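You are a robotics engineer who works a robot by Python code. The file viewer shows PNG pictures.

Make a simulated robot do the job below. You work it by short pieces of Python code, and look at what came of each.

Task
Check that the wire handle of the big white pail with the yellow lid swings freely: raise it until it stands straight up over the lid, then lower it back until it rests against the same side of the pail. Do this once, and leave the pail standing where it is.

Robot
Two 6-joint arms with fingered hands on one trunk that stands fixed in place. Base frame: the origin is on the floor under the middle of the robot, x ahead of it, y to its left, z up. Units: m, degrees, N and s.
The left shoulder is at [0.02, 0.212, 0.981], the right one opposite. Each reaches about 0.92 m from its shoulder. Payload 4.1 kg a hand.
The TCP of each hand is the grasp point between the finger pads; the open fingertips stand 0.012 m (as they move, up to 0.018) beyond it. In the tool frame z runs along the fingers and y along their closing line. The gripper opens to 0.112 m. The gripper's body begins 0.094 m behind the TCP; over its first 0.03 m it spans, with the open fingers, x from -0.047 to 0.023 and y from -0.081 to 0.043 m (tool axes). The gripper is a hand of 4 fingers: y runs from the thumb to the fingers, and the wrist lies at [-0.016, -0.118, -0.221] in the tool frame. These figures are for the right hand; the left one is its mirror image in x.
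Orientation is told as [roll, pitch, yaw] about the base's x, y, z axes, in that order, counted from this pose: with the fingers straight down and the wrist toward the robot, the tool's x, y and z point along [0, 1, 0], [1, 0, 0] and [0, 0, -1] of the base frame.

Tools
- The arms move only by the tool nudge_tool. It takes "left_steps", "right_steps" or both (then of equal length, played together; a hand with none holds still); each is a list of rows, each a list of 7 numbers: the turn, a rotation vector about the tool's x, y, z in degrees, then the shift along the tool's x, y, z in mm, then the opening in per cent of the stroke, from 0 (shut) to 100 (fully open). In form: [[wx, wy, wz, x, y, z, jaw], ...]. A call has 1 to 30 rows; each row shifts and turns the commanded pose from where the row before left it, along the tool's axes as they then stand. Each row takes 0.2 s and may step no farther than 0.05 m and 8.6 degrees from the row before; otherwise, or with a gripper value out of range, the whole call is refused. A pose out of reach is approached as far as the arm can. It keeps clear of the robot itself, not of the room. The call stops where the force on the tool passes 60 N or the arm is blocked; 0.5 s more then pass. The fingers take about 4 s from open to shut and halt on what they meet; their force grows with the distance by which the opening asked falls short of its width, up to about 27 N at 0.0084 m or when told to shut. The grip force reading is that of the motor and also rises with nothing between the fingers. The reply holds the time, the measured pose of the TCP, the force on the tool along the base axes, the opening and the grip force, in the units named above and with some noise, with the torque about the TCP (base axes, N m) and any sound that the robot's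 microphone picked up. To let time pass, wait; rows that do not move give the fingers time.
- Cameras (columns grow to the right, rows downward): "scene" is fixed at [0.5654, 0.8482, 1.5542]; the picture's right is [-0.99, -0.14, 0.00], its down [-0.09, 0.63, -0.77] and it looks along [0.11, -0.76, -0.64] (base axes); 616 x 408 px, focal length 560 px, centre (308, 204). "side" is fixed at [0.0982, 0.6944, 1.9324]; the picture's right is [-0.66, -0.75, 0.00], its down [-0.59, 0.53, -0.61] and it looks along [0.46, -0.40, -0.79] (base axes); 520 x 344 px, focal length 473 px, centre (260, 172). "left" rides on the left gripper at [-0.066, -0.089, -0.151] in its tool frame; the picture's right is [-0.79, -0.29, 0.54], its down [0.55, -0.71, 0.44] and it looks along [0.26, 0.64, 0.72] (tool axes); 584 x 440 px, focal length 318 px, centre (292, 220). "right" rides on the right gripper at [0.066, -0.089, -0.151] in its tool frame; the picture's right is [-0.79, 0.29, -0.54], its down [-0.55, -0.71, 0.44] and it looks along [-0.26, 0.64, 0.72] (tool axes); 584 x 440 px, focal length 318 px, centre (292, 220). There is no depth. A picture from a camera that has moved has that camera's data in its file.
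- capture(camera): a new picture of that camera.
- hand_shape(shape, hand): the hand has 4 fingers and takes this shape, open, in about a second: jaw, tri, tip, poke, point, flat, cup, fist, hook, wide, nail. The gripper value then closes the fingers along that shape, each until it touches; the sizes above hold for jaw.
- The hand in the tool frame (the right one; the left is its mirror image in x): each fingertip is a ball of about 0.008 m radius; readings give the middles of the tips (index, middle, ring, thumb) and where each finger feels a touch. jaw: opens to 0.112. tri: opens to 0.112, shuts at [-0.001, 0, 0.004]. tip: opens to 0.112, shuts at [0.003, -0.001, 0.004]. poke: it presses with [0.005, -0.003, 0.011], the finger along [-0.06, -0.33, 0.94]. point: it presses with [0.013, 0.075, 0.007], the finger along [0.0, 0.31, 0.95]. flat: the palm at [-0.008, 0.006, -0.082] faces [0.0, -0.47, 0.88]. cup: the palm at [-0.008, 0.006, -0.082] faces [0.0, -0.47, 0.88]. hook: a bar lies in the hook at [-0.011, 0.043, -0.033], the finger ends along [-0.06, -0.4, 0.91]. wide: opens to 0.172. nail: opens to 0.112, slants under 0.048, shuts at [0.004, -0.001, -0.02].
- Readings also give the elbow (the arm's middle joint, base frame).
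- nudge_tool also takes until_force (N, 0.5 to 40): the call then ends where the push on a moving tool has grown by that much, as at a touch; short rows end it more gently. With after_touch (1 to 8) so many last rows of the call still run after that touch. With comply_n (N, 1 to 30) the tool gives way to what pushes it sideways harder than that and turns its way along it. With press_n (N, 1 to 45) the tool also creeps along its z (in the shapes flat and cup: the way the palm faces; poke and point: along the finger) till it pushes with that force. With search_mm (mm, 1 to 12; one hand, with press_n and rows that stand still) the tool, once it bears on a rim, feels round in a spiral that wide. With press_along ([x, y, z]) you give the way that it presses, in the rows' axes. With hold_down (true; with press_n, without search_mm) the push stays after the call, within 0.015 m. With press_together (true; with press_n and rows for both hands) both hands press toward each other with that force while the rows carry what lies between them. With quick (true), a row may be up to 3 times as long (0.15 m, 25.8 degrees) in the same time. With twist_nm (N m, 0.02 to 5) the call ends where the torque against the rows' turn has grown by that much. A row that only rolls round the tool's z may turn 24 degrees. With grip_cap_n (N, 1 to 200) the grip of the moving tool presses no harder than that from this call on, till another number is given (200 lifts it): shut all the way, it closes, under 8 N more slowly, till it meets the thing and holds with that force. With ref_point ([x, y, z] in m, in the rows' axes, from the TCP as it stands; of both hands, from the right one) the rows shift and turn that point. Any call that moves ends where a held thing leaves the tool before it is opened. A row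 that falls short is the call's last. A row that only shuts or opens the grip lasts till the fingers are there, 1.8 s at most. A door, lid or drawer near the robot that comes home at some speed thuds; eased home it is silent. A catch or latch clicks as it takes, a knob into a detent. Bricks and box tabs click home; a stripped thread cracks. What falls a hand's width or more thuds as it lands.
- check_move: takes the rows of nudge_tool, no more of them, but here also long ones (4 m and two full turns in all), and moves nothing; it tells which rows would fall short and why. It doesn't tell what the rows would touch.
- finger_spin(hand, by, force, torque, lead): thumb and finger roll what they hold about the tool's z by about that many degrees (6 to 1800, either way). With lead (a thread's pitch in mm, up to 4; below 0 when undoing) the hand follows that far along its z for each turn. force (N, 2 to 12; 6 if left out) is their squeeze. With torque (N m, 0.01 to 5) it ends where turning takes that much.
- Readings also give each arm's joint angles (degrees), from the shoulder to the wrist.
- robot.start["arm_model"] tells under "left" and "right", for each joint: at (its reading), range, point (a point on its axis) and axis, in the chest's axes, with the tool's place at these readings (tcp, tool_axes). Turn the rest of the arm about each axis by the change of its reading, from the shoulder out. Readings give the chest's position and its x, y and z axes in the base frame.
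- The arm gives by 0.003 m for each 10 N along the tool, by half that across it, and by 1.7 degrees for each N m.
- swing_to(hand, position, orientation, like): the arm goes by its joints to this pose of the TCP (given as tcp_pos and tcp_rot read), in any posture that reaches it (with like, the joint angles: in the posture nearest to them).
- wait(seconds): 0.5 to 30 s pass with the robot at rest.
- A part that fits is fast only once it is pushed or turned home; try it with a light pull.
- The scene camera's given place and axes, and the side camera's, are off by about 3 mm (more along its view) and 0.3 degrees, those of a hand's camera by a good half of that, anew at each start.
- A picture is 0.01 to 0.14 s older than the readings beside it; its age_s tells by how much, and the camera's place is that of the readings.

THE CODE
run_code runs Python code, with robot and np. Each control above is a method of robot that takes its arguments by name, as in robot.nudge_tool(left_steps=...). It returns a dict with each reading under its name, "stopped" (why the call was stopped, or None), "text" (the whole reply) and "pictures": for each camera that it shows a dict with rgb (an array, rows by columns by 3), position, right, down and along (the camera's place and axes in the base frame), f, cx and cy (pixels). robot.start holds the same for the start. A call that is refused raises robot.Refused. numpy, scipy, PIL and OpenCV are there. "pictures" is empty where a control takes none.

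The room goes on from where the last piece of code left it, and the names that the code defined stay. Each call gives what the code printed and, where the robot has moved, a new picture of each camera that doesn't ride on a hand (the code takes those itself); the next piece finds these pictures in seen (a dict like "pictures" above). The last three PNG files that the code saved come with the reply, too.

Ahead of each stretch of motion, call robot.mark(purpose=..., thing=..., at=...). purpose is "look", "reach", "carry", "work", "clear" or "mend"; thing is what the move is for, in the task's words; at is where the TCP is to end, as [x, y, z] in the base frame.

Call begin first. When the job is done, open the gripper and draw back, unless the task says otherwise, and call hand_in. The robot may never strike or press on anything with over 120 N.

Request:
begin()

```text
The code runs in /workdir/runs/start0.
clock: 0.0
left_tcp_pos: [0.4276, 0.4193, 1.1208]
left_tcp_rot: [-0.1, 0.0, 21.7]
left_force: [-0.9, 0.4, 0.2]
left_moment: [0.01, -0.02, -0.02]
left_finger_gap: 0.1117
left_finger_force: 0.0
left_shape: jaw
left_fingertips: [[-0.0113, 0.0636, 0.0041], [0.0109, 0.0646, 0.0041], [0.0342, 0.064, 0.0003], [0.0, -0.0643, 0.0026]]
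left_joint angles: [-0.4, -5.2, 0.0, 105.2, -40.6, 48.4, 34.6]
left_elbow: [0.0226, 0.3413, 1.3321]
right_tcp_pos: [0.4924, -0.001, 1.0385]
right_tcp_rot: [0.1, -0.1, 21.8]
right_force: [-0.1, 0.5, -0.7]
right_moment: [0.0, 0.0, -0.02]
right_finger_gap: 0.1116
right_finger_force: 0.0
right_shape: jaw
right_fingertips: [[0.0123, 0.0633, 0.0042], [-0.0109, 0.0645, 0.0035], [-0.0339, 0.0639, -0.0003], [-0.0006, -0.0639, 0.0015]]
right_joint angles: [-38.5, 21.7, 0.0, 109.5, -47.9, 32.5, 48.3]
right_elbow: [0.1553, -0.2291, 1.3313]
chest position: [-0.0004, -0.0003, 0.9807]
chest axes: [[1.0, 0.0, 0.0], [0.0, 1.0, 0.0], [0.0, 0.0, 1.0]]
at 0 s; pictures: scene, side
```

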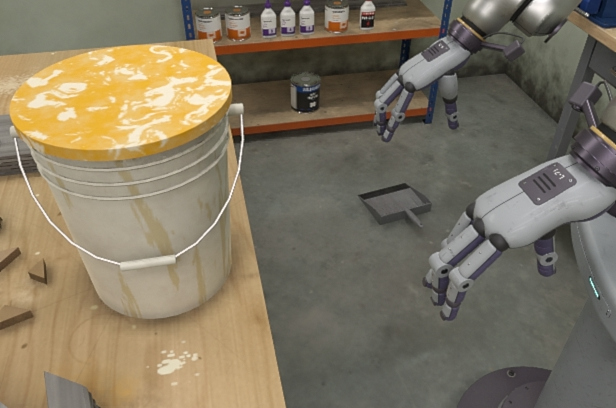

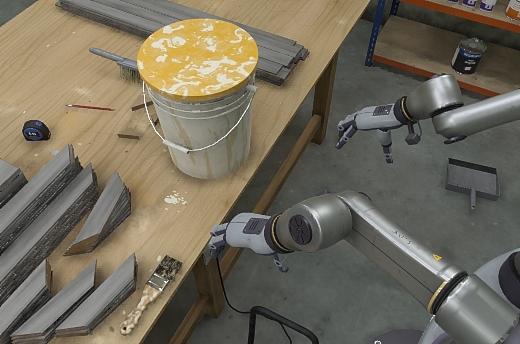

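```python
from PIL import Image
import pprint
st=robot.start
print([k for k in st])
pprint.pprint(st['arm_model'])
P={}
for c in ['scene','side','left','right']:
    r=robot.capture(camera=c)
    P[c]=r['pictures'][c]
    print(c,{k:v for k,v in P[c].items() if k!='rgb'})
def crop(p,box,s,name):
    im=Image.fromarray(p['rgb']).crop(box)
    im=im.resize((im.width*s,im.height*s),Image.BICUBIC); im.save(name)
crop(P['scene'],(0,30,280,330),4,'a.png')
crop(P['side'],(120,5,280,190),6,'b.png')
Image.fromarray(np.hstack([P['left']['rgb'],P['right']['rgb']])).save('c.png')
```

```text
['stopped', 'text', 'clock', 'left_tcp_pos', 'left_tcp_rot', 'left_force', 'left_moment', 'left_finger_gap', 'left_finger_force', 'left_shape', 'left_fingertips', 'left_joint angles', 'left_elbow', 'right_tcp_pos', 'right_tcp_rot', 'right_force', 'right_moment', 'right_finger_gap', 'right_finger_force', 'right_shape', 'right_fingertips', 'right_joint angles', 'right_elbow', 'chest position', 'chest axes', 'pictures', 'arm_model']
{'left': {'at': [-0.41, -5.25, 0.0, 105.23, -40.59, 48.38, 34.65],
          'axis': [[0.0, 0.3429, 0.9394],
                   [0.0072, 0.9393, -0.3429],
                   [0.0, 0.0, 0.0],
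                   [0.0072, 0.9393, -0.3429],
                   [-0.9849, 0.0661, 0.1603],
                   [0.1182, 0.9323, 0.3419],
                   [-0.5593, -0.222, 0.7987]],
          'point': [[0.02, 0.1566, -0.1514],
                    [0.02, 0.2119, 0.0],
                    [0.0098, 0.2501, 0.1044],
                    [0.0221, 0.3401, 0.3513],
                    [0.1169, 0.3464, 0.3705],
                    [0.3124, 0.3921, 0.3613],
                    [0.3515, 0.4077, 0.3054]],
          'range': [[-129.0, 129.0],
                    [-84.0, 118.0],
                    [0.0, 0.0],
                    [2.0, 147.0],
                    [-164.0, 164.0],
                    [-115.0, 115.0],
                    [-172.0, 172.0]],
          'slides': [False, False, False, False, False, False, False],
          'tcp': [0.4283, 0.4204, 0.1399],
          'tool_axes': [[-0.3692, 0.9293, -0.0002],
                        [0.9294, 0.3692, -0.0001],
                        [0.0, -0.0003, -1.0]]},
 'right': {'at': [-38.51, 21.66, 0.0, 109.54, -47.91, 32.52, 48.26],
           'axis': [[0.0, 0.3429, -0.9394],
                    [-0.6227, 0.735, 0.2683],
                    [0.0, 0.0, 0.0],
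                    [-0.6227, 0.735, 0.2683],
                    [0.5887, 0.666, -0.4582],
                    [-0.7999, 0.3982, -0.449],
                    [0.5591, 0.2225, -0.7987]],
           'point': [[0.02, -0.1566, -0.1514],
                     [0.02, -0.2119, 0.0],
                     [0.0523, -0.2234, 0.1063],
                     [0.1539, -0.2258, 0.3489],
                     [0.2256, -0.1614, 0.3385],
                     [0.388, -0.0591, 0.2791],
                     [0.4272, -0.0435, 0.2232]],
           'range': [[-129.0, 129.0],
                     [-84.0, 118.0],
                     [0.0, 0.0],
                     [2.0, 147.0],
                     [-164.0, 164.0],
                     [-115.0, 115.0],
                     [-172.0, 172.0]],
           'slides': [False, False, False, False, False, False, False],
           'tcp': [0.4917, -0.0001, 0.0578],
           'tool_axes': [[-0.3697, 0.9291, 0.0],
                         [0.9292, 0.3697, -0.0001],
                         [-0.0001, 0.0, -1.0]]}}
scene {'position': array([0.5654, 0.8482, 1.5542]), 'right': array([-0.99  , -0.1407,  0.    ]), 'down': array([-0.0902,  0.6348, -0.7674]), 'along': array([ 0.108 , -0.7597, -0.6412]), 'f': 560.5, 'cx': 308.0, 'cy': 204.0, 'age_s': 0.036}
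side {'position': array([0.0982, 0.6944, 1.9324]), 'right': array([-0.6634, -0.7482,  0.    ]), 'down': array([-0.5929,  0.5257, -0.61  ]), 'along': array([ 0.4564, -0.4047, -0.7924]), 'f': 472.6, 'cx': 260.0, 'cy': 172.0, 'age_s': 0.018}
left {'position': array([0.3704, 0.3272, 1.2706]), 'right': array([ 0.0261, -0.8425, -0.538 ]), 'down': array([-0.8653,  0.2505, -0.4344]), 'along': array([ 0.5007,  0.4769, -0.7224]), 'f': 318.5, 'cx': 292.0, 'cy': 220.0, 'age_s': 0.017}
right {'position': array([0.3834, 0.0286, 1.1889]), 'right': array([ 0.5591, -0.6294,  0.5397]), 'down': array([-0.4556, -0.777 , -0.4343]), 'along': array([ 0.6928, -0.003 , -0.7213]), 'f': 318.5, 'cx': 292.0, 'cy': 220.0, 'age_s': 0.038}
at 0 s; pictures: a.png, b.png, c.png
```

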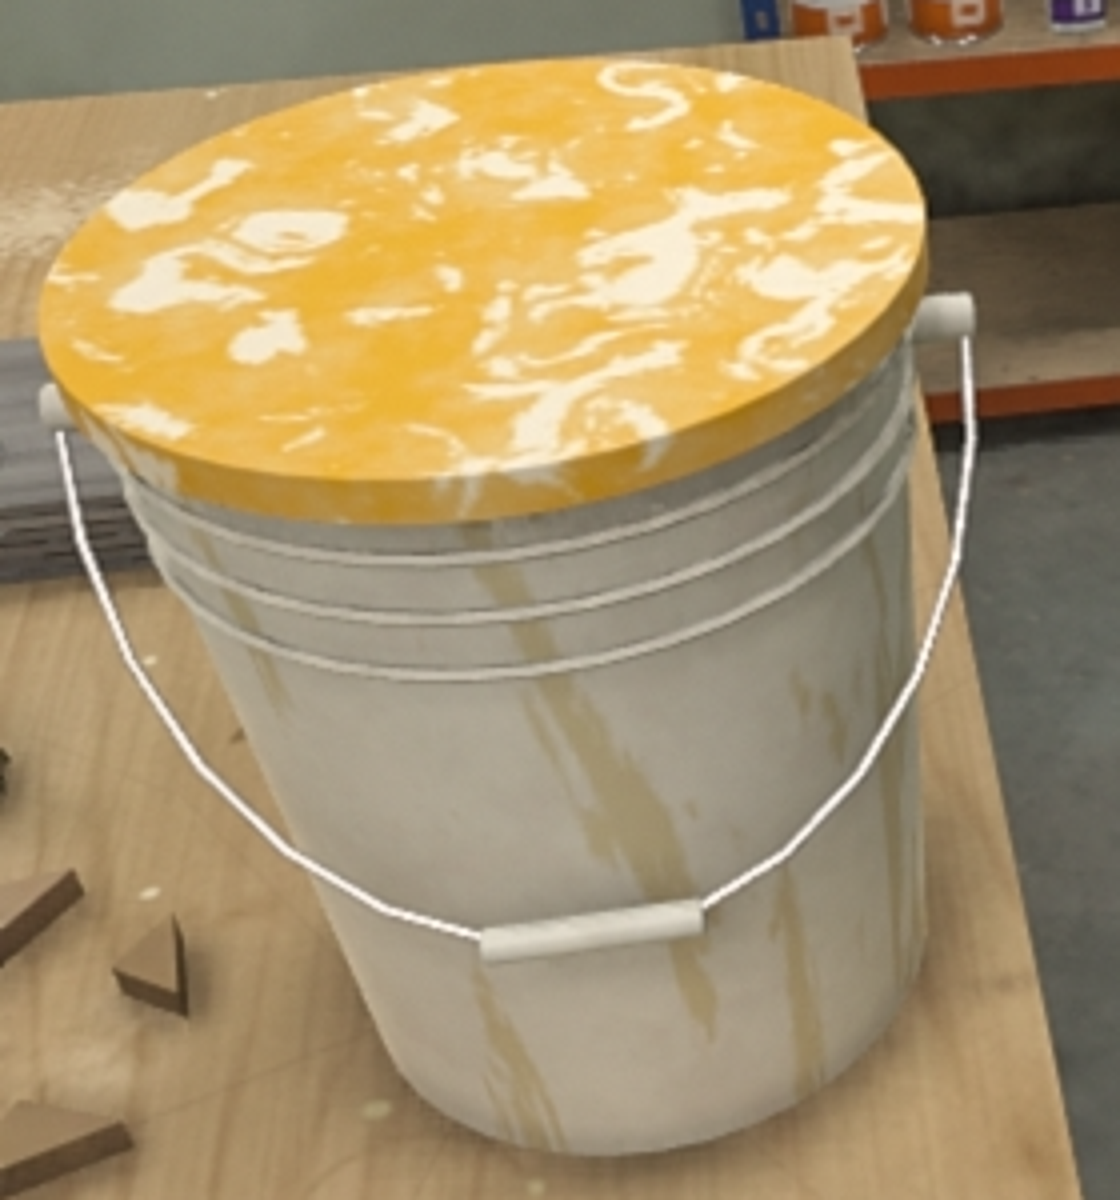

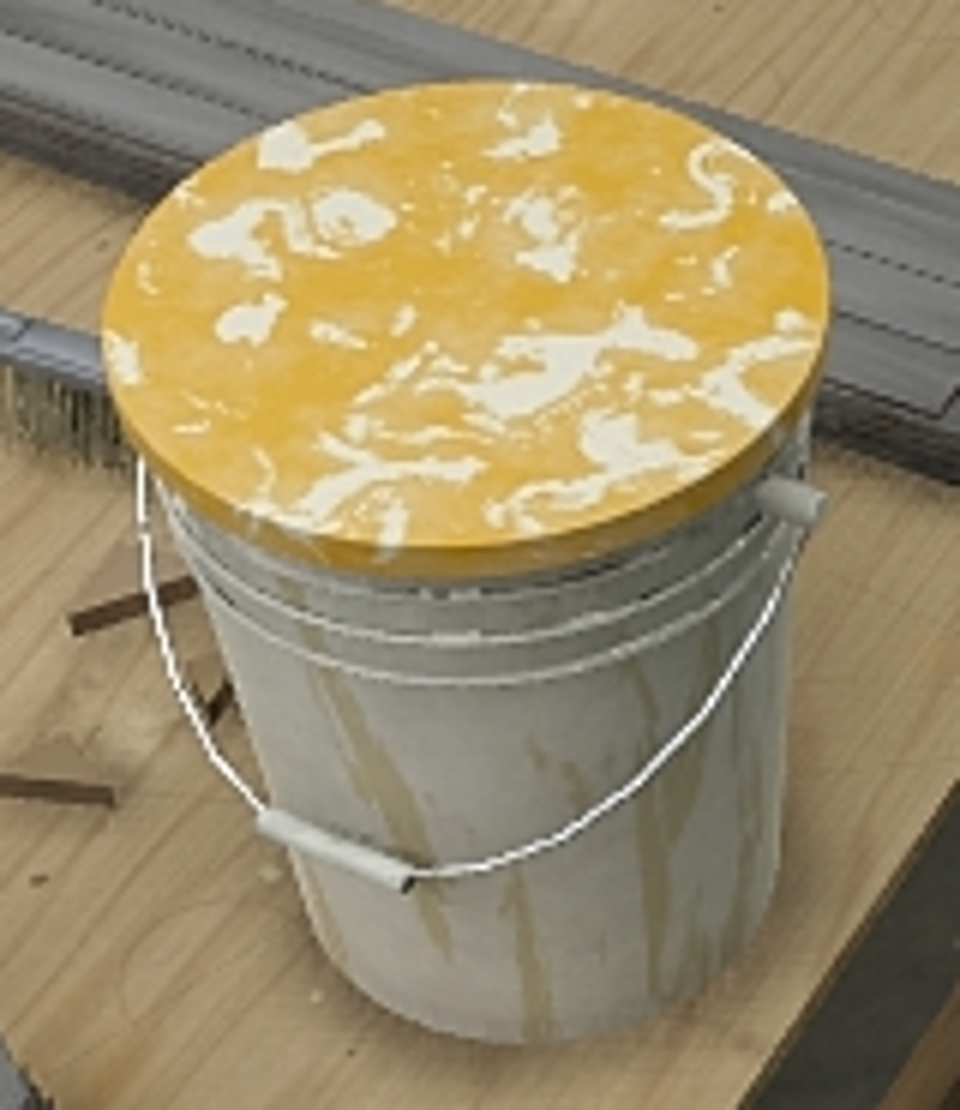

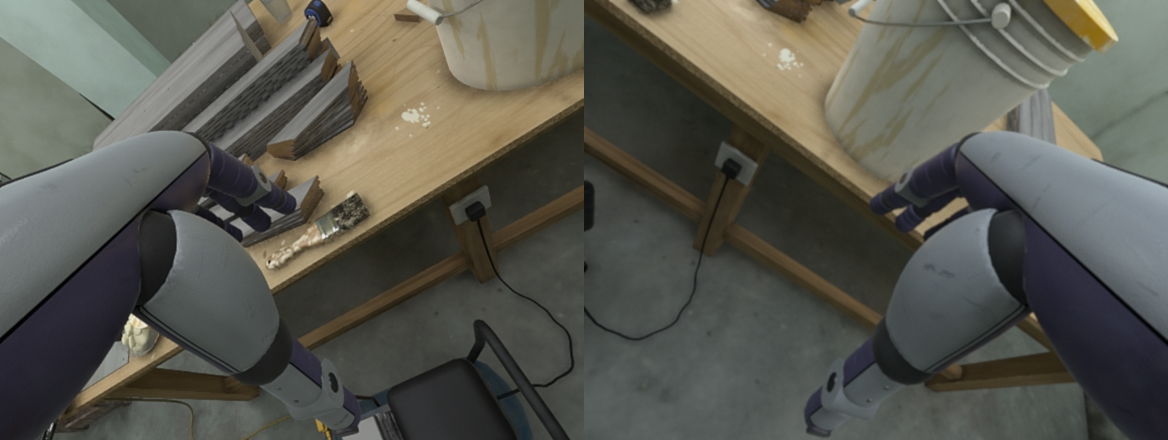

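```python
def ray(p,u,v):
    d=p['along']+p['right']*(u-p['cx'])/p['f']+p['down']*(v-p['cy'])/p['f']
    return p['position'],d/np.linalg.norm(d)
def tri(obs):
    A=np.zeros((3,3));b=np.zeros(3)
    for p,u,v in obs:
        o,d=ray(p,u,v);M=np.eye(3)-np.outer(d,d);A+=M;b+=M@o
    x=np.linalg.solve(A,b)
    return x,[np.round(np.array(proj(p,x))-[u,v],1) for p,u,v in obs]
def proj(p,x):
    d=np.asarray(x)-p['position'];z=d@p['along']
    return p['cx']+p['f']*(d@p['right'])/z,p['cy']+p['f']*(d@p['down'])/z
S=lambda u,v:(P['scene'],u/4,30+v/4)
D=lambda u,v:(P['side'],120+u/6,5+v/6)
for n,o in dict(gfar=[S(483,944),D(262,820)],gnear=[S(703,915),D(409,881)],piv=[S(970,313),D(818,508)],
   lid1=[S(268,340),D(248,320)],lid2=[S(150,207),D(285,148)],lid3=[S(675,352),D(478,466)],lid4=[S(290,232),D(348,218)]).items():
    print(n,*tri(o))
crop(P['left'],(380,0,584,140),5,'a.png')
crop(P['right'],(220,0,560,220),4,'b.png')
```

```text
gfar [0.91444487 0.32370645 0.95918137] [array([1. , 1.2]), array([-0.2, -0.8])]
gnear [0.84228864 0.29404531 0.95553604] [array([0.5, 0.8]), array([-0.1, -0.5])]
piv [0.77357872 0.10775908 1.11118853] [array([-0.2, -0.2]), array([0.1, 0.2])]
lid1 [0.97614671 0.24818325 1.1643296 ] [array([0.3, 0.3]), array([-0.1, -0.2])]
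lid2 [1.05921659 0.17096952 1.16765075] [array([0. , 0.1]), array([ 0., -0.])]
lid3 [0.84281084 0.22856222 1.15999134] [array([-0.2, -0.2]), array([0.1, 0.2])]
lid4 [1.00277621 0.17754493 1.16529129] [array([0. , 0.1]), array([ 0., -0.])]
at 0 s; pictures: a.png, b.png
```

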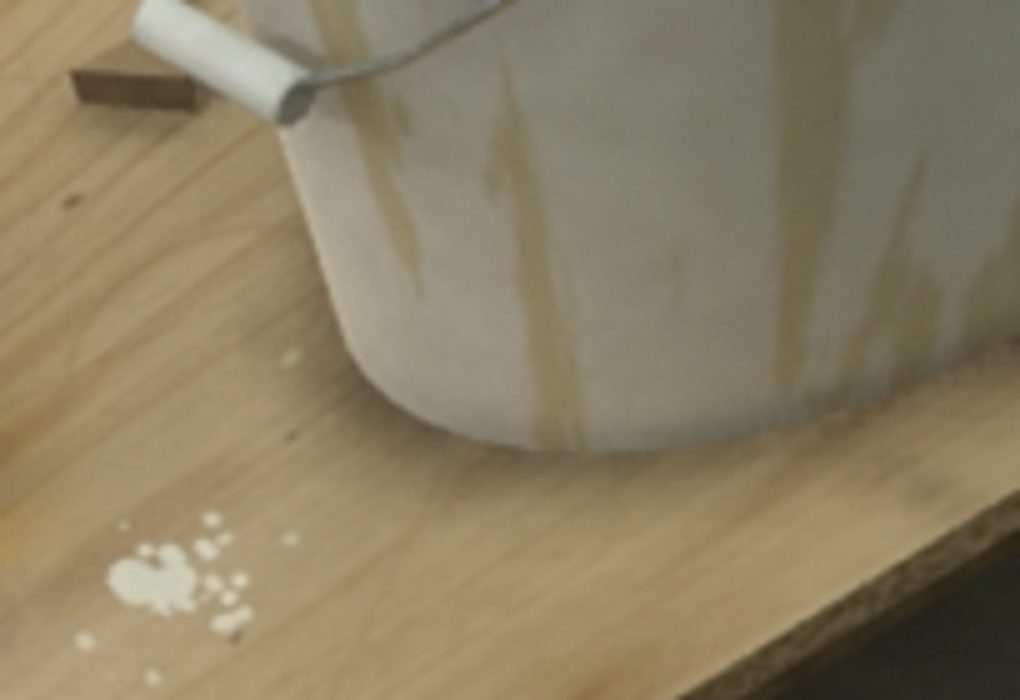

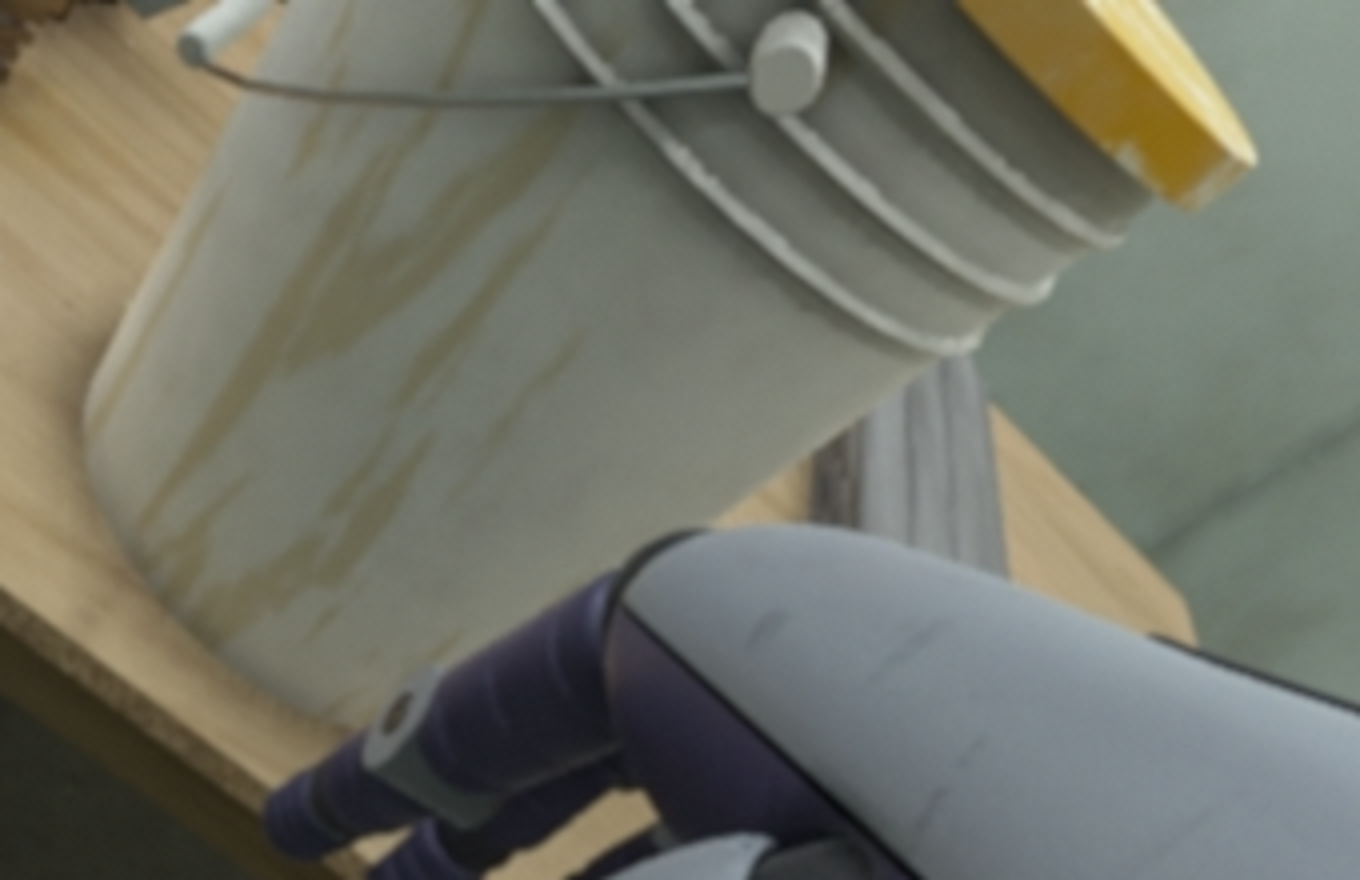

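```python
from scipy.optimize import least_squares
from scipy.spatial.transform import Rotation as Rot
L=lambda u,v:(P['left'],380+u/5,v/5)
Rr=lambda u,v:(P['right'],220+u/4,v/4)
for n,o in dict(gfar=[S(483,944),D(262,820),L(152,20)],gnear=[S(703,915),D(409,881),L(297,102),Rr(193,50)],piv=[S(970,313),D(818,508),Rr(783,77)],
  spot=[(P['scene'],164,370),(P['side'],169,199),L(150,580),(P['right'],784-584,56)]).items():
    print(n,*tri(o))
names=['scene','side','left','right']
cn=lambda p:[n for n in names if P[n] is p][0]
pts={'gfar':[S(483,944),D(262,820),L(152,20)],'gnear':[S(703,915),D(409,881),L(297,102),Rr(193,50)],'pn':[S(971,313),D(818,508),Rr(783,77)],'pf':[S(43,405)]}
lidtop=[S(40,320),S(100,200),S(240,122),S(400,77),S(580,58),S(760,80),S(870,132),S(924,215),S(880,315),S(760,395),S(600,455),S(420,478),S(250,467),S(110,415),
 D(104,320),D(150,213),D(260,130),D(380,88),D(500,79),D(640,102),D(760,165),D(828,280),D(790,400),D(680,490),D(560,533),D(430,547),D(300,530),D(170,465)]
bottom=[S(420,1092),S(500,1140),S(610,1157),S(740,1135),S(850,1072),S(910,990),D(350,985),D(440,1032),D(540,1043),D(650,1018),D(740,950),L(370,380),L(470,437),L(600,453),L(750,435),L(900,390),Rr(90,470),Rr(140,575),Rr(230,660),Rr(320,715)]
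def cam(n,x):
    i=names.index(n);d=x[12+6*i:18+6*i];p=dict(P[n]);R=Rot.from_rotvec(d[3:]).as_matrix()
    p['position']=p['position']+d[:3]
    for k in['right','down','along']:p[k]=R@p[k]
    return p
def model(x):
    cx,cy,zl,rl,zp,hp,yaw,Rh,ang,gl,zb,rb=x[:12]
    a=np.array([np.cos(yaw),np.sin(yaw),0]);n=np.array([-a[1],a[0],0]);C=np.array([cx,cy,zp])
    g=C+Rh*(np.cos(ang)*n+np.sin(ang)*np.array([0,0,1]))
    return dict(gfar=g+a*gl,gnear=g-a*gl,pn=C-a*hp,pf=C+a*hp,g=g)
th=np.linspace(0,2*np.pi,1500)
def circ(p,c,r,u,v):
    X=np.c_[c[0]+r*np.cos(th),c[1]+r*np.sin(th),np.full_like(th,c[2])]
    U,V=proj(p,X);d=np.hypot(U-u,V-v);i=min(np.argmin(d),len(th)-2)
    t=np.array([U[i+1]-U[i],V[i+1]-V[i]]);t/=np.linalg.norm(t)
    return (u-U[i])*t[1]-(v-V[i])*t[0]
def res(x):
    m=model(x);cs={n:cam(n,x) for n in names};r=[]
    for k,o in pts.items():
        for p,u,v in o:r+=list((np.array(proj(cs[cn(p)],m[k]))-[u,v])/0.5)
    for p,u,v in lidtop:r.append(circ(cs[cn(p)],[x[0],x[1],x[2]],x[3],u,v)/0.6)
    for p,u,v in bottom:r.append(circ(cs[cn(p)],[x[0],x[1],x[10]],x[11],u,v)/1.0)
    for i in range(4):
        k=1 if i<2 else .6
        r+=list(x[12+6*i:15+6*i]/(.003*k))+list(x[15+6*i:18+6*i]/(np.radians(.3)*k))
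    return np.array(r)
x0=np.r_[.93,.17,1.163,.15,1.11,.17,.38,.21,-.8,.04,.8,.13,np.zeros(24)]
f=least_squares(res,x0,x_scale=.01)
X=f.x;print(np.round(X[:12],4),np.degrees(X[[6,8]]),f.cost);print(np.round(X[12:].reshape(4,6),4));print(model(X));print(np.round(f.fun,1))
print(np.sqrt(np.diag(np.linalg.inv(f.jac.T@f.jac)))[:12].round(4))
```

```text
gfar [0.91416668 0.32400654 0.95953234] [array([1. , 1.2]), array([-0.2, -0.7]), array([ 0. , -0.1])]
gnear [0.84166801 0.29520686 0.9574125 ] [array([0.5, 0.5]), array([-0.4, -0.6]), array([0.6, 0.2]), array([-0.3, -0.2])]
piv [0.77362736 0.10766007 1.11121966] [array([-0.2, -0.3]), array([0.1, 0.2]), array([-0.2,  0.1])]
spot [0.8556499  0.37905393 0.79235927] [array([2.4, 0.7]), array([-0.5,  0.7]), array([-0.5,  0.6]), array([ 3.3, -0. ])]
[ 0.9325  0.1677  1.1607  0.1532  1.1109  0.1688  0.3613  0.2163 -0.7934
  0.0396  0.795   0.1241] [ 20.69869489 -45.45656654] 14.56379771526159
[[ 0.0014  0.0012  0.0006 -0.0024  0.0096  0.0064]
 [ 0.0021 -0.0007 -0.0003  0.0013 -0.0002 -0.0008]
 [-0.0005 -0.0001 -0.0003  0.0009  0.0015 -0.0006]
 [-0.0008 -0.      0.0001  0.0002  0.001   0.0005]]
{'gfar': array([0.91596744, 0.32366713, 0.95670817]), 'gnear': array([0.84183619, 0.29565719, 0.95670817]), 'pn': array([0.77462285, 0.10807189, 1.1108659 ]), 'pf': array([1.09043292, 0.22739835, 1.1108659 ]), 'g': array([0.87890182, 0.30966216, 0.95670817])}
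[ 0.1  1.   0.1 -0.4  0.3 -0.1  0.2 -0.2 -0.2 -0.2 -0.1 -0.3 -0.  -0.1
  0.5 -0.3  0.2  0.5  0.1 -0.   0.6 -0.   0.9 -1.6 -0.4  0.3 -0.3  0.2
  1.2 -0.  -0.4  0.5 -1.4 -0.6  0.   1.7  0.6 -0.1 -0.6 -1.1 -0.4  0.2
  0.4 -0.3 -0.2 -0.4 -0.3 -0.3 -0.4 -0.1  0.7  0.4 -0.2 -1.1 -1.3 -0.5
 -0.4  0.1  0.2 -0.1 -0.1  0.3  0.5  0.4  0.3 -0.1  0.2  0.   1.  -0.4
  0.5  0.4  0.2 -0.5  1.8  1.2  0.7 -0.2 -0.1  0.3 -0.  -0.1 -0.3 -0.1
 -0.1  0.3  0.5 -0.2 -0.4 -0.   0.1  0.1  0.3  0.1]
[0.0032 0.0018 0.0018 0.0006 0.0018 0.0008 0.0043 0.001  0.0043 0.0004
 0.004  0.0017]
at 0 s; pictures: none, as the robot has not moved
```

```python
CS={n:cam(n,X) for n in names}
C=np.array([X[0],X[1],X[4]]);yaw=X[6];A=np.array([np.cos(yaw),np.sin(yaw),0]);N=np.array([-A[1],A[0],0]);U=np.array([0,0,1.]);ph0=X[8]
rv=lambda ph:np.cos(ph)*N+np.sin(ph)*U
tv=lambda ph:-np.sin(ph)*N+np.cos(ph)*U
def onplane(p,u,v,ph=ph0):
    o,d=ray(CS[cn(p)],u,v);s=((C-o)@tv(ph))/(d@tv(ph));x=o+s*d-C
    return round(x@A,4),round(x@rv(ph),4)
for q in [(967,340),(971,440),(958,560),(920,672),(862,775),(787,855),(703,908),(60,430),(80,540),(130,655),(200,765),(290,850),(385,910),(483,937)]:print('S',q,onplane(*S(*q)))
for q in [(803,535),(780,592),(745,655),(703,718),(635,785),(560,838),(485,868),(415,877),(262,812),(215,755),(175,680),(148,585),(141,480)]:print('D',q,onplane(*D(*q)))
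# wall silhouettes: closest approach of the ray to the pail axis
def sil(p,u,v):
    o,d=ray(CS[cn(p)],u,v);s=((C-o)[:2]@d[:2])/(d[:2]@d[:2]);x=o+s*d
    return round(np.linalg.norm((x-C)[:2]),4),round(x[2],4)
for q in [Rr(110,350),Rr(180,215),Rr(243,100),Rr(285,10),Rr(720,520),Rr(810,455),Rr(900,388),Rr(975,345),Rr(1050,290),Rr(1122,238),Rr(1150,203),Rr(1195,208),Rr(1256,160),L(285,135),L(340,320),L(243,10)]:print(cn(q[0]),q[1:],sil(*q))
crop(P['scene'],(160,90,260,280),7,'a.png')
```

```text
S (967, 340) (np.float64(-0.1654), np.float64(0.0107))
S (971, 440) (np.float64(-0.1617), np.float64(0.0498))
S (958, 560) (np.float64(-0.1506), np.float64(0.0956))
S (920, 672) (np.float64(-0.1306), np.float64(0.1366))
S (862, 775) (np.float64(-0.1039), np.float64(0.1727))
S (787, 855) (np.float64(-0.0726), np.float64(0.1987))
S (703, 908) (np.float64(-0.0397), np.float64(0.2139))
S (60, 430) (np.float64(0.1644), np.float64(0.0098))
S (80, 540) (np.float64(0.1617), np.float64(0.0507))
S (130, 655) (np.float64(0.1491), np.float64(0.0945))
S (200, 765) (np.float64(0.1296), np.float64(0.1373))
S (290, 850) (np.float64(0.1023), np.float64(0.1721))
S (385, 910) (np.float64(0.0721), np.float64(0.1984))
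S (483, 937) (np.float64(0.0393), np.float64(0.2131))
D (803, 535) (np.float64(-0.1658), np.float64(0.0122))
D (780, 592) (np.float64(-0.1642), np.float64(0.038))
D (745, 655) (np.float64(-0.1582), np.float64(0.0682))
D (703, 718) (np.float64(-0.1492), np.float64(0.0999))
D (635, 785) (np.float64(-0.129), np.float64(0.138))
D (560, 838) (np.float64(-0.1033), np.float64(0.1722))
D (485, 868) (np.float64(-0.0735), np.float64(0.1975))
D (415, 877) (np.float64(-0.0423), np.float64(0.2137))
D (262, 812) (np.float64(0.0407), np.float64(0.2135))
D (215, 755) (np.float64(0.0723), np.float64(0.1974))
D (175, 680) (np.float64(0.1034), np.float64(0.1721))
D (148, 585) (np.float64(0.1311), np.float64(0.1357))
D (141, 480) (np.float64(0.1501), np.float64(0.0917))
right (247.5, 87.5) (np.float64(0.1253), np.float64(0.8105))
right (265.0, 53.75) (np.float64(0.129), np.float64(0.8882))
right (280.75, 25.0) (np.float64(0.1306), np.float64(0.9444))
right (291.25, 2.5) (np.float64(0.134), np.float64(0.9814))
right (400.0, 130.0) (np.float64(0.1371), np.float64(0.9622))
right (422.5, 113.75) (np.float64(0.1397), np.float64(1.0066))
right (445.0, 97.0) (np.float64(0.1414), np.float64(1.0463))
right (463.75, 86.25) (np.float64(0.1463), np.float64(1.0739))
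right (482.5, 72.5) (np.float64(0.1476), np.float64(1.1012))
right (500.5, 59.5) (np.float64(0.1489), np.float64(1.1251))
right (507.5, 50.75) (np.float64(0.1456), np.float64(1.1362))
right (518.75, 52.0) (np.float64(0.1558), np.float64(1.1443))
right (534.0, 40.0) (np.float64(0.1557), np.float64(1.1624))
left (437.0, 27.0) (np.float64(0.1274), np.float64(0.8822))
left (448.0, 64.0) (np.float64(0.124), np.float64(0.7984))
left (428.6, 2.0) (np.float64(0.1306), np.float64(0.9311))
at 0 s; pictures: a.png
```

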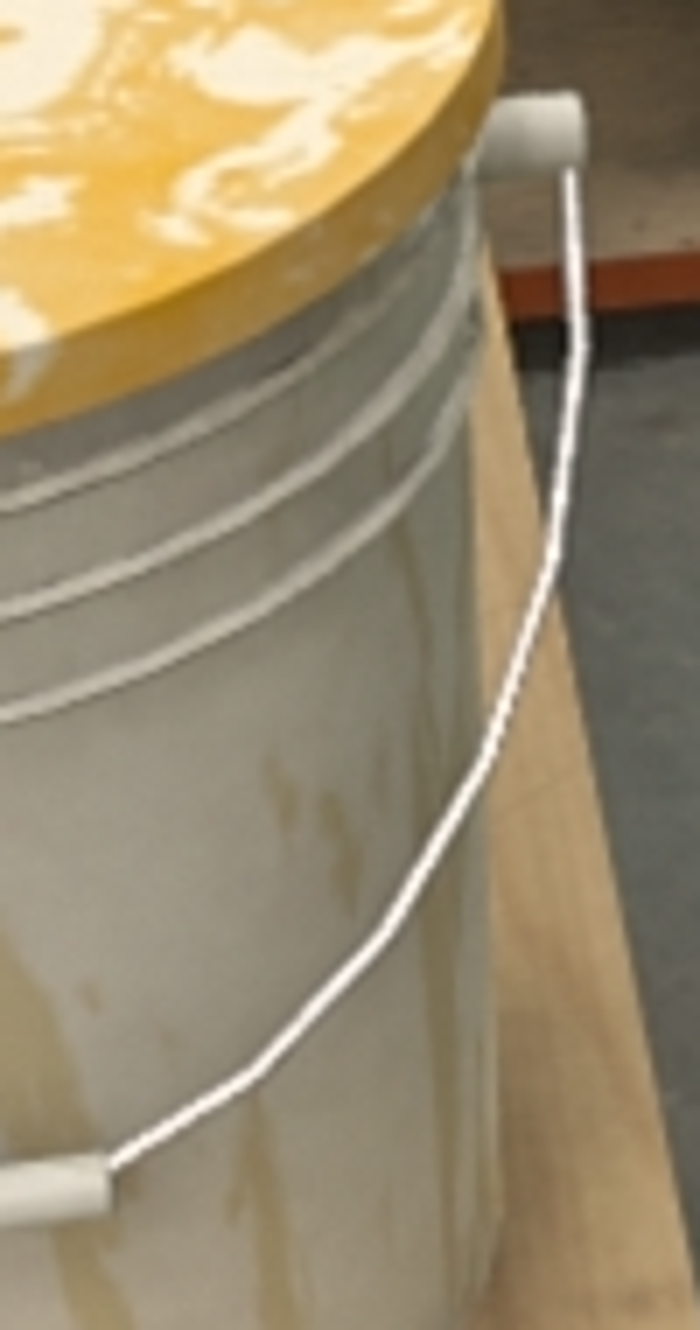

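```python
from scipy.ndimage import map_coordinates
def wirepts(x,ph=None,ea=.166,er=.2195):
    cx,cy,zl,rl,zp,hp,yw,Rh,ang=x[:9]
    if ph is not None: ang=ph
    a=np.array([np.cos(yw),np.sin(yw),0]);n=np.array([-a[1],a[0],0]);k=np.arange(15)*np.pi/14
    return np.array([cx,cy,zp])-np.outer(ea*np.cos(k),a)+np.outer(er*np.sin(k),np.cos(ang)*n+np.sin(ang)*U)
def wiredist(p,W,u,v):
    Q=np.array(proj(p,W)).T;q=np.array([u,v]);best=None
    for i in range(len(Q)-1):
        t=Q[i+1]-Q[i];l=np.linalg.norm(t);t/=l;s=np.clip((q-Q[i])@t,0,l);e=q-Q[i]-s*t
        if best is None or np.linalg.norm(e)<best[0]:best=(np.linalg.norm(e),e[0]*t[1]-e[1]*t[0])
    return best[1]
wobs=[S(*q) for q in [(967,340),(971,440),(958,560),(920,672),(862,775),(787,855),(60,430),(80,540),(130,655),(200,765),(290,850),(385,910)]]+[D(*q) for q in [(803,535),(780,592),(745,655),(703,718),(635,785),(560,838),(485,868),(215,755),(175,680),(148,585),(141,480)]]+[Rr(*q) for q in [(730,81),(640,88),(540,96),(440,100),(340,96),(250,85)]]+[L(*q) for q in [(350,73),(410,55),(490,5)]]
sobs=[Rr(110,350),Rr(180,215),Rr(243,100),Rr(285,10),Rr(720,520),Rr(810,455),Rr(900,388),L(285,135),L(340,320),L(243,10),S(918,550),S(922,800),S(250,730),S(340,935),D(240,680),D(290,840),D(788,700),D(781,840)]
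def res2(x):
    r=list(res(x[:36]));cs={n:cam(n,x) for n in names};W=wirepts(x,None,x[36],x[37])
    for p,u,v in wobs:r.append(wiredist(cs[cn(p)],W,u,v)/.5)
    for p,u,v in sobs:
        o,d=ray(cs[cn(p)],u,v);s=((x[:2]-o[:2])@d[:2])/(d[:2]@d[:2]);q=o+s*d
        r.append((np.linalg.norm(q[:2]-x[:2])-(x[11]+x[38]*(q[2]-x[10])))/.0012)
    return np.array(r)
f=least_squares(res2,np.r_[X,.166,.2195,.06],x_scale=.01,loss='soft_l1');X2=f.x
print(X2[:12].round(4),X2[36:].round(4),np.degrees(X2[[6,8]]),f.cost,f.fun[-18:].round(1))
CS={n:cam(n,X2) for n in names}
C=np.array([X2[0],X2[1],X2[4]]);yaw=X2[6];A=np.array([np.cos(yaw),np.sin(yaw),0]);N=np.array([-A[1],A[0],0]);ph0=X2[8]
am=st['arm_model']['left'];chest=np.array(st['chest position'])
def fk(q,full=False):
    R=np.eye(3);t=np.zeros(3);js=[]
    for i in range(7):
        p=np.array(am['point'][i]);js.append(R@p+t+chest)
        if i==2:continue
        ax=np.array(am['axis'][i]);ax/=np.linalg.norm(ax)
        Ri=Rot.from_rotvec(ax*np.radians(q[i]-am['at'][i])).as_matrix()
        t=t+R@(p-Ri@p);R=R@Ri
    T=Rot.from_matrix(np.array(am['tool_axes']).T).as_matrix()
    o=(R@np.array(am['tcp'])+t+chest,R@T)
    return o+(js,) if full else o
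idx=[0,1,3,4,5,6];rg=np.array(am['range'])[idx]
def ik(p,R,q0):
    def e(v):
        q=np.zeros(7);q[idx]=v;pp,RR=fk(q)
        return np.r_[(pp-p)*1000,Rot.from_matrix(RR@R.T).as_rotvec()*200]
    s=least_squares(e,np.clip(np.array(q0)[idx],rg[:,0]+.1,rg[:,1]-.1),bounds=(rg[:,0],rg[:,1]))
    q=np.zeros(7);q[idx]=s.x;return q,np.linalg.norm(s.fun)
def gpose(ph,ga,gr,tilt,roll=0,wt=np.radians(25.4)):
    r=rv(ph);t=tv(ph);z=np.cos(tilt)*A-np.sin(tilt)*r
    R=np.c_[np.cross(t,z),t,z];w=np.cos(wt)*r+np.sin(wt)*A
    return C+ga*A+gr*r,Rot.from_rotvec(w*roll).as_matrix()@R
q0=np.array(st['left_joint angles'])
for ga,gr in[(-.1397,.116),(-.1167,.1543)]:
  for tilt in(0,12,25):
    q=q0;print(ga,gr,tilt)
    for ph in(-45,-22,0,22,45,68,90,95):
        p,R=gpose(np.radians(ph),ga,gr,np.radians(tilt));q,e=ik(p,R,q);print('  ',ph,p.round(3),q.round(0),round(e,1))
```

```text
[ 0.9311  0.1664  1.1614  0.1533  1.1115  0.1685  0.3534  0.2167 -0.789
  0.0397  0.797   0.1247] [0.1663 0.2199 0.0555] [ 20.24889565 -45.20810217] 25.457210964247007 [ 0.8  0.3 -0.9  0.1  0.7  0.8  0.4 -0.7  0.4 -0.3  1.6 -0.  -1.2 -0.6
 -2.7 -1.5  0.1  0.3]
-0.1397 0.116 0
   -45 [0.772 0.195 1.029] [ -11.   80.    0.   53. -140.   99.  172.] 43.7
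   -22 [0.763 0.219 1.068] [  -2.   62.    0.   84. -163.  102.  171.] 0.0
   0 [0.76  0.227 1.111] [  -4.   54.    0.   88. -164.   94.  150.] 35.4
   22 [0.763 0.219 1.155] [  -7.   46.    0.   89. -164.   78.  126.] 61.7
   45 [0.772 0.195 1.194] [ -10.   39.    0.   84. -164.   53.   99.] 68.4
   68 [0.785 0.159 1.219] [ -11.   38.    0.   74. -164.   27.   75.] 52.4
   90 [0.8   0.118 1.227] [ -12.   41.    0.   63. -164.    7.   55.] 21.6
   95 [0.804 0.109 1.227] [ -12.   42.    0.   61. -164.    4.   50.] 13.2
-0.1397 0.116 12
   -45 [0.772 0.195 1.029] [-15.  73.   0.  62.  29. -97.   5.] 0.0
   -22 [0.763 0.219 1.068] [-10.  62.   0.  80.  13. -97.  -9.] 0.0
   0 [0.76  0.227 1.111] [ -7.  51.   0.  91.   0. -88. -25.] 0.0
   22 [0.763 0.219 1.155] [ -7.  41.   0.  93.  -8. -71. -41.] 0.0
   45 [0.772 0.195 1.194] [-10.  35.   0.  88. -13. -46. -56.] 0.0
   68 [0.785 0.159 1.219] [-16.  35.   0.  74.  -7. -17. -77.] 0.0
   90 [0.8   0.118 1.227] [ -12.   40.    0.   63. -138.   -2.   35.] 0.0
   95 [0.804 0.109 1.227] [-20.  42.   0.  62. -66.  10. -38.] 0.0
-0.1397 0.116 25
   -45 [0.772 0.195 1.029] [ -11.   75.    0.   63.   17. -101.   15.] 0.0
   -22 [0.763 0.219 1.068] [ -5.  62.   0.  83.  -1. -99.   1.] 0.0
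   0 [0.76  0.227 1.111] [ -2.  49.   0.  93. -14. -86. -14.] 0.0
   22 [0.763 0.219 1.155] [ -2.  39.   0.  94. -23. -64. -25.] 0.0
   45 [0.772 0.195 1.194] [ -7.  33.   0.  86. -31. -36. -32.] 0.0
   68 [0.785 0.159 1.219] [-12.  35.   0.  73. -57.  -9. -22.] 0.0
   90 [0.8   0.118 1.227] [-23.  56.   0.  17. -15.  44. -80.] 0.6
   95 [0.804 0.109 1.227] [-24.  56.   0.  18. -20.  44. -79.] 8.5
-0.1167 0.1543 0
   -45 [0.784 0.228 1.002] [  -6.  105.    0.    2. -143.   78.  168.] 38.8
   -22 [0.772 0.26  1.054] [  -0.  101.    0.    2. -160.   74.  159.] 68.9
   0 [0.768 0.271 1.111] [  -1.   94.    0.    2. -164.   66.  141.] 96.4
   22 [0.772 0.26  1.169] [  -3.   87.    0.    2. -164.   50.  118.] 118.2
   45 [0.784 0.228 1.221] [  2.  74.   0.   2. -90. -30.  23.] 103.1
   68 [0.802 0.18  1.255] [  -4.   65.    0.    2. -150.  -29.   62.] 61.6
   90 [0.822 0.126 1.266] [  -9.   65.    0.    2. -164.  -33.   57.] 22.3
   95 [0.826 0.113 1.265] [  -9.   65.    0.    2. -164.  -34.   53.] 18.7
-0.1167 0.1543 12
   -45 [0.784 0.228 1.002] [-11.  76.   0.  58.  27. -95.   7.] 0.0
   -22 [0.772 0.26  1.054] [ -6.  62.   0.  78.  10. -96.  -7.] 0.0
   0 [0.768 0.271 1.111] [ -3.  50.   0.  88.  -3. -86. -22.] 0.0
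   22 [0.772 0.26  1.169] [ -3.  40.   0.  90. -13. -67. -37.] 0.0
   45 [0.784 0.228 1.221] [ -8.  35.   0.  82. -18. -40. -50.] 0.0
   68 [0.802 0.18  1.255] [-15.  37.   0.  65. -22. -10. -63.] 0.0
   90 [0.822 0.126 1.266] [-22.  53.   0.  24. -18.  29. -84.] 0.0
   95 [0.826 0.113 1.265] [-24.  57.   0.  19. -22.  33. -85.] 7.6
-0.1167 0.1543 25
   -45 [0.784 0.228 1.002] [ -7.  79.   0.  58.  14. -98.  17.] 0.0
   -22 [0.772 0.26  1.054] [ -0.  63.   0.  80.  -4. -97.   3.] 0.0
   0 [0.768 0.271 1.111] [  3.  49.   0.  89. -18. -83. -10.] 0.0
   22 [0.772 0.26  1.169] [  2.  38.   0.  89. -28. -61. -19.] 0.0
   45 [0.784 0.228 1.221] [ -4.  34.   0.  79. -41. -33. -22.] 0.0
   68 [0.802 0.18  1.255] [  -5.   39.    0.   59. -110.  -15.   31.] 0.0
   90 [0.822 0.126 1.266] [  -8.   51.    0.   24. -164.  -35.   70.] 33.3
   95 [0.826 0.113 1.265] [  -9.   52.    0.   26. -164.  -34.   66.] 46.0
at 0 s; pictures: none, as the robot has not moved
```

```python
qs=np.array([-11,75,0,63,17,-101,15.])
for ga,gr,wt in[(-.140,.1163,25.4),(-.1169,.1545,37.2)]:
 for tilt in(5,15,25):
  for roll in(-25,-12,0,12,21,30):
    q=qs;Q=[];E=[]
    for ph in np.linspace(-45,93,16):
        p,R=gpose(np.radians(ph),ga,gr,np.radians(tilt),np.radians(roll),np.radians(wt));q,e=ik(p,R,q);Q.append(q);E.append(e)
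    Q=np.array(Q)
    p,R=gpose(ph0,ga,gr,np.radians(tilt),np.radians(roll),np.radians(wt));m=(C-p)*[1,1,0];m/=np.linalg.norm(m)
    print(gr,tilt,roll,'m',(m@R).round(2),'err',round(max(E),1),'step',np.abs(np.diff(Q,axis=0)).max().round(0),Q[0,idx].round(0),Q[-1,idx].round(0),'j6max',Q[:,5].max().round(0),Q[:,5].min().round(0))
```

```text
0.1163 5 -25 m [-0.2  -0.72  0.67] err 69.5 step 15.0 [-18.  97.   5.  37. -92. -12.] [  -2.   68.    2. -129.  -52.   36.] j6max -52.0 -92.0
0.1163 5 -12 m [-0.25 -0.54  0.8 ] err 0.0 step 14.0 [-17.  84.  36.  37. -97.  -6.] [-15.  39.  70. -54. -12. -52.] j6max -12.0 -103.0
0.1163 5 0 m [-0.28 -0.36  0.89] err 7.4 step 197.0 [-17.  72.  59.  36. -95.  -2.] [ -12.   42.   59. -164.   -1.   55.] j6max -1.0 -97.0
0.1163 5 12 m [-0.3  -0.16  0.94] err 39.4 step 40.0 [-16.  64.  73.  33. -88.  -1.] [ -22.   42.   57.   60.  -16. -172.] j6max -13.0 -88.0
0.1163 5 21 m [-0.3  -0.    0.95] err 51.6 step 30.0 [-15.  58.  81.  31. -81.  -2.] [ -24.   44.   57.   58.  -26. -172.] j6max -21.0 -81.0
0.1163 5 30 m [-0.3   0.16  0.94] err 65.6 step 23.0 [-14.  52.  86.  28. -71.  -4.] [ -26.   47.   57.   57.  -35. -172.] j6max -28.0 -71.0
0.1163 15 -25 m [-0.08 -0.72  0.69] err 64.6 step 14.0 [-15.  99.   7.  29. -92.  -4.] [  -2.   66.    2. -138.  -55.   48.] j6max -55.0 -93.0
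0.1163 15 -12 m [-0.1  -0.54  0.83] err 0.0 step 53.0 [-15.  85.  39.  29. -99.   4.] [  -9.   42.   57. -127.  -18.   25.] j6max -16.0 -105.0
0.1163 15 0 m [-0.12 -0.36  0.93] err 6.5 step 50.0 [-14.  73.  62.  27. -98.   8.] [-22.  43.  55. -43.  15. -58.] j6max 15.0 -99.0
0.1163 15 12 m [-0.13 -0.16  0.98] err 63.1 step 53.0 [-13.  65.  77.  23. -91.   9.] [ -22.   41.   58.   67.  -16. -172.] j6max -6.0 -91.0
0.1163 15 21 m [-0.13 -0.    0.99] err 72.8 step 44.0 [-12.  59.  85.  20. -84.   9.] [ -24.   43.   57.   66.  -26. -172.] j6max -13.0 -84.0
0.1163 15 30 m [-0.13  0.16  0.98] err 84.2 step 38.0 [-10.  53.  90.  16. -75.   9.] [ -26.   46.   56.   64.  -34. -172.] j6max -17.0 -75.0
0.1163 25 -25 m [ 0.04 -0.72  0.69] err 55.0 step 19.0 [-12. 100.   8.  21. -93.   5.] [  -3.   55.   22. -139.  -50.   49.] j6max -50.0 -94.0
0.1163 25 -12 m [ 0.04 -0.54  0.84] err 5.0 step 41.0 [ -12.   87.   39.   19. -101.   11.] [  -7.   55.   18. -160.  -46.   66.] j6max -24.0 -106.0
0.1163 25 0 m [ 0.04 -0.36  0.93] err 26.3 step 62.0 [ -11.   75.   63.   17. -101.   15.] [  -9.   46.   41. -164.  -27.   67.] j6max -8.0 -101.0
0.1163 25 12 m [ 0.04 -0.16  0.99] err 59.7 step 158.0 [ -9.  66.  78.  13. -95.  17.] [  -9.   41.   55. -164.  -13.   65.] j6max -1.0 -95.0
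0.1163 25 21 m [ 0.04 -0.    1.  ] err 93.8 step 69.0 [ -8.  60.  86.   9. -88.  18.] [ -24.   42.   57.   73.  -25. -172.] j6max -4.0 -88.0
0.1163 25 30 m [0.04 0.16 0.99] err 102.5 step 101.0 [ -6.  55.  91.   5. -79.  19.] [ -26.   45.   55.   72.  -34. -172.] j6max -2.0 -79.0
0.1545 5 -25 m [-0.26 -0.81  0.53] err 61.8 step 16.0 [-15.  98.   5.  41. -88.  -7.] [  -3.   68.    2. -128.  -44.   37.] j6max -44.0 -89.0
0.1545 5 -12 m [-0.35 -0.65  0.67] err 0.0 step 36.0 [-14.  86.  33.  38. -94.  -2.] [-12.  44.  56. -89. -12. -15.] j6max -12.0 -101.0
0.1545 5 0 m [-0.41 -0.48  0.77] err 8.2 step 35.0 [-13.  75.  56.  34. -93.   1.] [-20.  46.  50. -54.   8. -54.] j6max 8.0 -95.0
0.1545 5 12 m [-0.46 -0.29  0.84] err 59.7 step 64.0 [-11.  67.  71.  29. -88.  -0.] [ -21.   44.   50.   57.  -11. -172.] j6max -5.0 -88.0
0.1545 5 21 m [-0.48 -0.14  0.87] err 73.6 step 47.0 [-10.  61.  79.  25. -82.  -2.] [ -22.   45.   52.   53.  -19. -172.] j6max -12.0 -82.0
0.1545 5 30 m [-0.48  0.02  0.88] err 89.3 step 34.0 [ -9.  56.  84.  22. -74.  -5.] [ -24.   46.   53.   50.  -27. -172.] j6max -18.0 -74.0
0.1545 15 -25 m [-0.17 -0.81  0.57] err 56.7 step 22.0 [-12.  99.   6.  32. -89.   2.] [  -4.   56.   24. -127.  -40.   37.] j6max -40.0 -89.0
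0.1545 15 -12 m [-0.23 -0.65  0.72] err 6.3 step 46.0 [-11.  88.  34.  28. -95.   7.] [  -7.   55.   20. -152.  -35.   56.] j6max -19.0 -102.0
0.1545 15 0 m [-0.27 -0.48  0.83] err 10.6 step 47.0 [-10.  76.  59.  24. -96.  10.] [-23.  56.  18. -20.  35. -84.] j6max 35.0 -97.0
0.1545 15 12 m [-0.31 -0.29  0.91] err 53.5 step 191.0 [ -8.  68.  74.  18. -91.   9.] [ -10.   45.   46. -164.  -12.   56.] j6max -2.0 -91.0
0.1545 15 21 m [-0.32 -0.14  0.94] err 96.3 step 76.0 [ -7.  62.  82.  14. -85.   8.] [ -22.   44.   53.   61.  -20. -172.] j6max -4.0 -85.0
0.1545 15 30 m [-0.32  0.02  0.95] err 110.0 step 56.0 [ -5.  57.  87.  10. -77.   7.] [ -24.   45.   53.   58.  -27. -172.] j6max -9.0 -77.0
0.1545 25 -25 m [-0.07 -0.81  0.59] err 46.3 step 19.0 [-10. 101.   8.  24. -90.  10.] [  -4.   55.   23. -134.  -43.   48.] j6max -43.0 -91.0
0.1545 25 -12 m [-0.1  -0.65  0.75] err 28.2 step 34.0 [ -8.  91.  30.  19. -95.  15.] [  -7.   54.   19. -156.  -40.   65.] j6max -28.0 -103.0
0.1545 25 0 m [-0.13 -0.48  0.87] err 41.0 step 62.0 [ -7.  79.  58.  14. -98.  18.] [  -8.   51.   25. -164.  -34.   68.] j6max -14.0 -100.0
0.1545 25 12 m [-0.14 -0.29  0.95] err 37.7 step 38.0 [ -5.  70.  74.   8. -94.  18.] [-26.  56.  23. -41.  39. -63.] j6max 39.0 -94.0
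0.1545 25 21 m [-0.15 -0.14  0.98] err 45.1 step 60.0 [ -3.  64.  82.   3. -89.  17.] [-28.  58.  24. -54.  42. -54.] j6max 42.0 -89.0
0.1545 25 30 m [-0.15  0.02  0.99] err 121.1 step 171.0 [ -1.  59.  87.  -2. -81.  17.] [ -10.   42.   54. -164.   -4.   56.] j6max -2.0 -81.0
at 0 s; pictures: none, as the robot has not moved
```

```python
ga,gr,wt=-.1663*np.cos(3*np.pi/14),.2199*np.sin(3*np.pi/14),np.radians(31.3)
hold=np.array([-.003,-.001,-.002])   # where the wire lies in the tool frame
def path(ph,t0=24,t1=-4,r0=20,r1=-3):
    s=(ph-ph0)/(np.pi/2-ph0)
    p,R=gpose(ph,ga,gr,np.radians(t0+(t1-t0)*s),np.radians(r0+(r1-r0)*s),wt)
    return p-R@hold,R
def clear(x,rw=None):
    d=np.linalg.norm((x-C)[:2]);z=x[2]
    lid=np.hypot(max(d-.1535,0),max(z-1.1615,1.143-z,0))
    wall=np.hypot(max(d-(rw or .1247+.0555*(z-.797)+(.005 if z>1.068 else 0)),0),max(z-1.16,0))
    return min(lid,wall)
q=qs
for ph in np.linspace(ph0,np.radians(92),15):
    p,R=path(ph);q,e=ik(p,R,q);m=(C-p)*[1,1,0];m/=np.linalg.norm(m)
    tips=[p+R@np.array(t) for t in([-.007,.008,.004],[0,-.009,.003])]
    print(round(np.degrees(ph)),p.round(3),q[idx].round(0),round(e,1),(m@R).round(2),[round((clear(t)-.008)*1000) for t in tips],[round((clear(t,.145)-.008)*1000) for t in tips])
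pg,Rg=path(ph0);ppre=pg-Rg[:,2]*.09
qpre,e=ik(ppre,Rg,qs);print(ppre,qpre.round(1),e,Rg.round(2))
for s in np.linspace(0,1,11):
    p,R,js=fk(q0+(qpre-q0)*s,True)
    tip=p+R@[-.012,.064,.004];camp=p+R@[-.066,-.089,-.151]
    print(round(s,1),p.round(3),'tip',tip.round(3),round(clear(tip),3),'cam',camp.round(3),'wrist',js[5].round(3))
R0=np.array([[0,1,0],[1,0,0],[0,0,-1.]]).T
toR=lambda e:Rot.from_euler('xyz',e,degrees=True).as_matrix()@R0
toE=lambda R:Rot.from_matrix(R@R0.T).as_euler('xyz',degrees=True)
print(toR(st['left_tcp_rot']).T.round(3),toE(Rg))
```

```text
-45 [0.778 0.215 1.013] [ -6.  63.  83.   7. -89.  17.] 0.0 [-0.08 -0.1   0.99] [11, 12] [4, 4]
-35 [0.773 0.229 1.031] [ -5.  58.  88.   5. -87.   8.] 0.0 [-0.24 -0.08  0.97] [19, 21] [12, 14]
-26 [0.769 0.24  1.052] [ -4.  53.  91.   3. -83.  -1.] 0.0 [-0.36 -0.02  0.93] [25, 29] [20, 23]
-16 [0.766 0.248 1.074] [ -4.  48.  93.   1. -79. -10.] 0.0 [-0.46  0.05  0.89] [24, 35] [25, 30]
-6 [0.764 0.252 1.098] [ -5.  45.  94.   0. -74. -20.] 0.0 [-0.52  0.15  0.84] [25, 33] [27, 34]
4 [0.764 0.253 1.121] [ -6.  41.  94.  -1. -69. -29.] 0.0 [-0.54  0.24  0.8 ] [22, 33] [22, 35]
14 [0.765 0.249 1.145] [ -7.  39.  93.  -1. -63. -39.] 0.0 [-0.54  0.33  0.77] [15, 26] [15, 26]
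23 [0.767 0.242 1.168] [ -8.  37.  91.  -2. -57. -48.] 0.0 [-0.5   0.41  0.76] [12, 20] [12, 20]
33 [0.771 0.232 1.189] [-10.  36.  88.  -2. -51. -57.] 0.0 [-0.44  0.47  0.76] [22, 21] [22, 21]
43 [0.776 0.218 1.208] [-12.  35.  84.  -2. -44. -66.] 0.0 [-0.36  0.5   0.79] [38, 33] [38, 33]
53 [0.782 0.201 1.224] [-14.  35.  80.  -3. -38. -76.] 0.0 [-0.26  0.49  0.83] [53, 49] [53, 49]
63 [0.789 0.182 1.236] [-16.  36.  76.  -2. -31. -85.] 0.0 [-0.17  0.42  0.89] [64, 63] [64, 63]
72 [0.797 0.161 1.245] [-17.  38.  71.  -2. -23. -94.] 0.0 [-0.1   0.29  0.95] [72, 73] [72, 73]
82 [0.805 0.139 1.251] [ -19.   40.   64.    0.  -15. -104.] 0.0 [-0.06  0.11  0.99] [75, 80] [75, 80]
92 [0.813 0.116 1.252] [ -20.   43.   54.   14.   -3. -125.] 0.0 [-0.08 -0.1   0.99] [75, 82] [75, 82]
[0.68964168 0.23042468 1.01070507] [  -4.7   55.1    0.   106.8    6.6 -105.    19.4] 3.394785342032831e-13 [[ 0.16  0.09  0.98]
 [ 0.77  0.61 -0.18]
 [-0.61  0.79  0.03]]
0.0 [0.428 0.42  1.12 ] tip [0.492 0.433 1.116] 0.361 cam [0.37  0.326 1.271] wrist [0.312 0.392 1.342]
0.1 [0.499 0.369 1.103] tip [0.564 0.374 1.107] 0.27 cam [0.409 0.3   1.252] wrist [0.352 0.379 1.306]
0.2 [0.56  0.319 1.091] tip [0.624 0.318 1.104] 0.193 cam [0.443 0.275 1.23 ] wrist [0.387 0.365 1.267]
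0.3 [0.611 0.275 1.083] tip [0.672 0.273 1.106] 0.132 cam [0.472 0.252 1.207] wrist [0.417 0.348 1.225]
0.4 [0.652 0.239 1.078] tip [0.709 0.239 1.11 ] 0.087 cam [0.496 0.232 1.181] wrist [0.441 0.33  1.181]
0.5 [0.684 0.215 1.073] tip [0.735 0.22  1.113] 0.056 cam [0.515 0.215 1.153] wrist [0.46  0.311 1.135]
0.6 [0.707 0.203 1.067] tip [0.752 0.213 1.113] 0.038 cam [0.528 0.2   1.122] wrist [0.472 0.291 1.088]
0.7 [0.72  0.201 1.058] tip [0.757 0.218 1.109] 0.034 cam [0.536 0.186 1.089] wrist [0.479 0.27  1.041]
0.8 [0.722 0.207 1.045] tip [0.75  0.23  1.099] 0.045 cam [0.538 0.175 1.053] wrist [0.48  0.25  0.993]
0.9 [0.712 0.218 1.029] tip [0.73  0.245 1.085] 0.07 cam [0.534 0.163 1.015] wrist [0.475 0.23  0.947]
1.0 [0.69  0.23  1.011] tip [0.697 0.259 1.069] 0.107 cam [0.523 0.152 0.977] wrist [0.464 0.21  0.901]
[[-0.37   0.929 -0.002]
 [ 0.929  0.37  -0.   ]
 [ 0.001 -0.002 -1.   ]] [-92.56854689 -52.01238001  81.90183563]
at 0 s; pictures: none, as the robot has not moved
```

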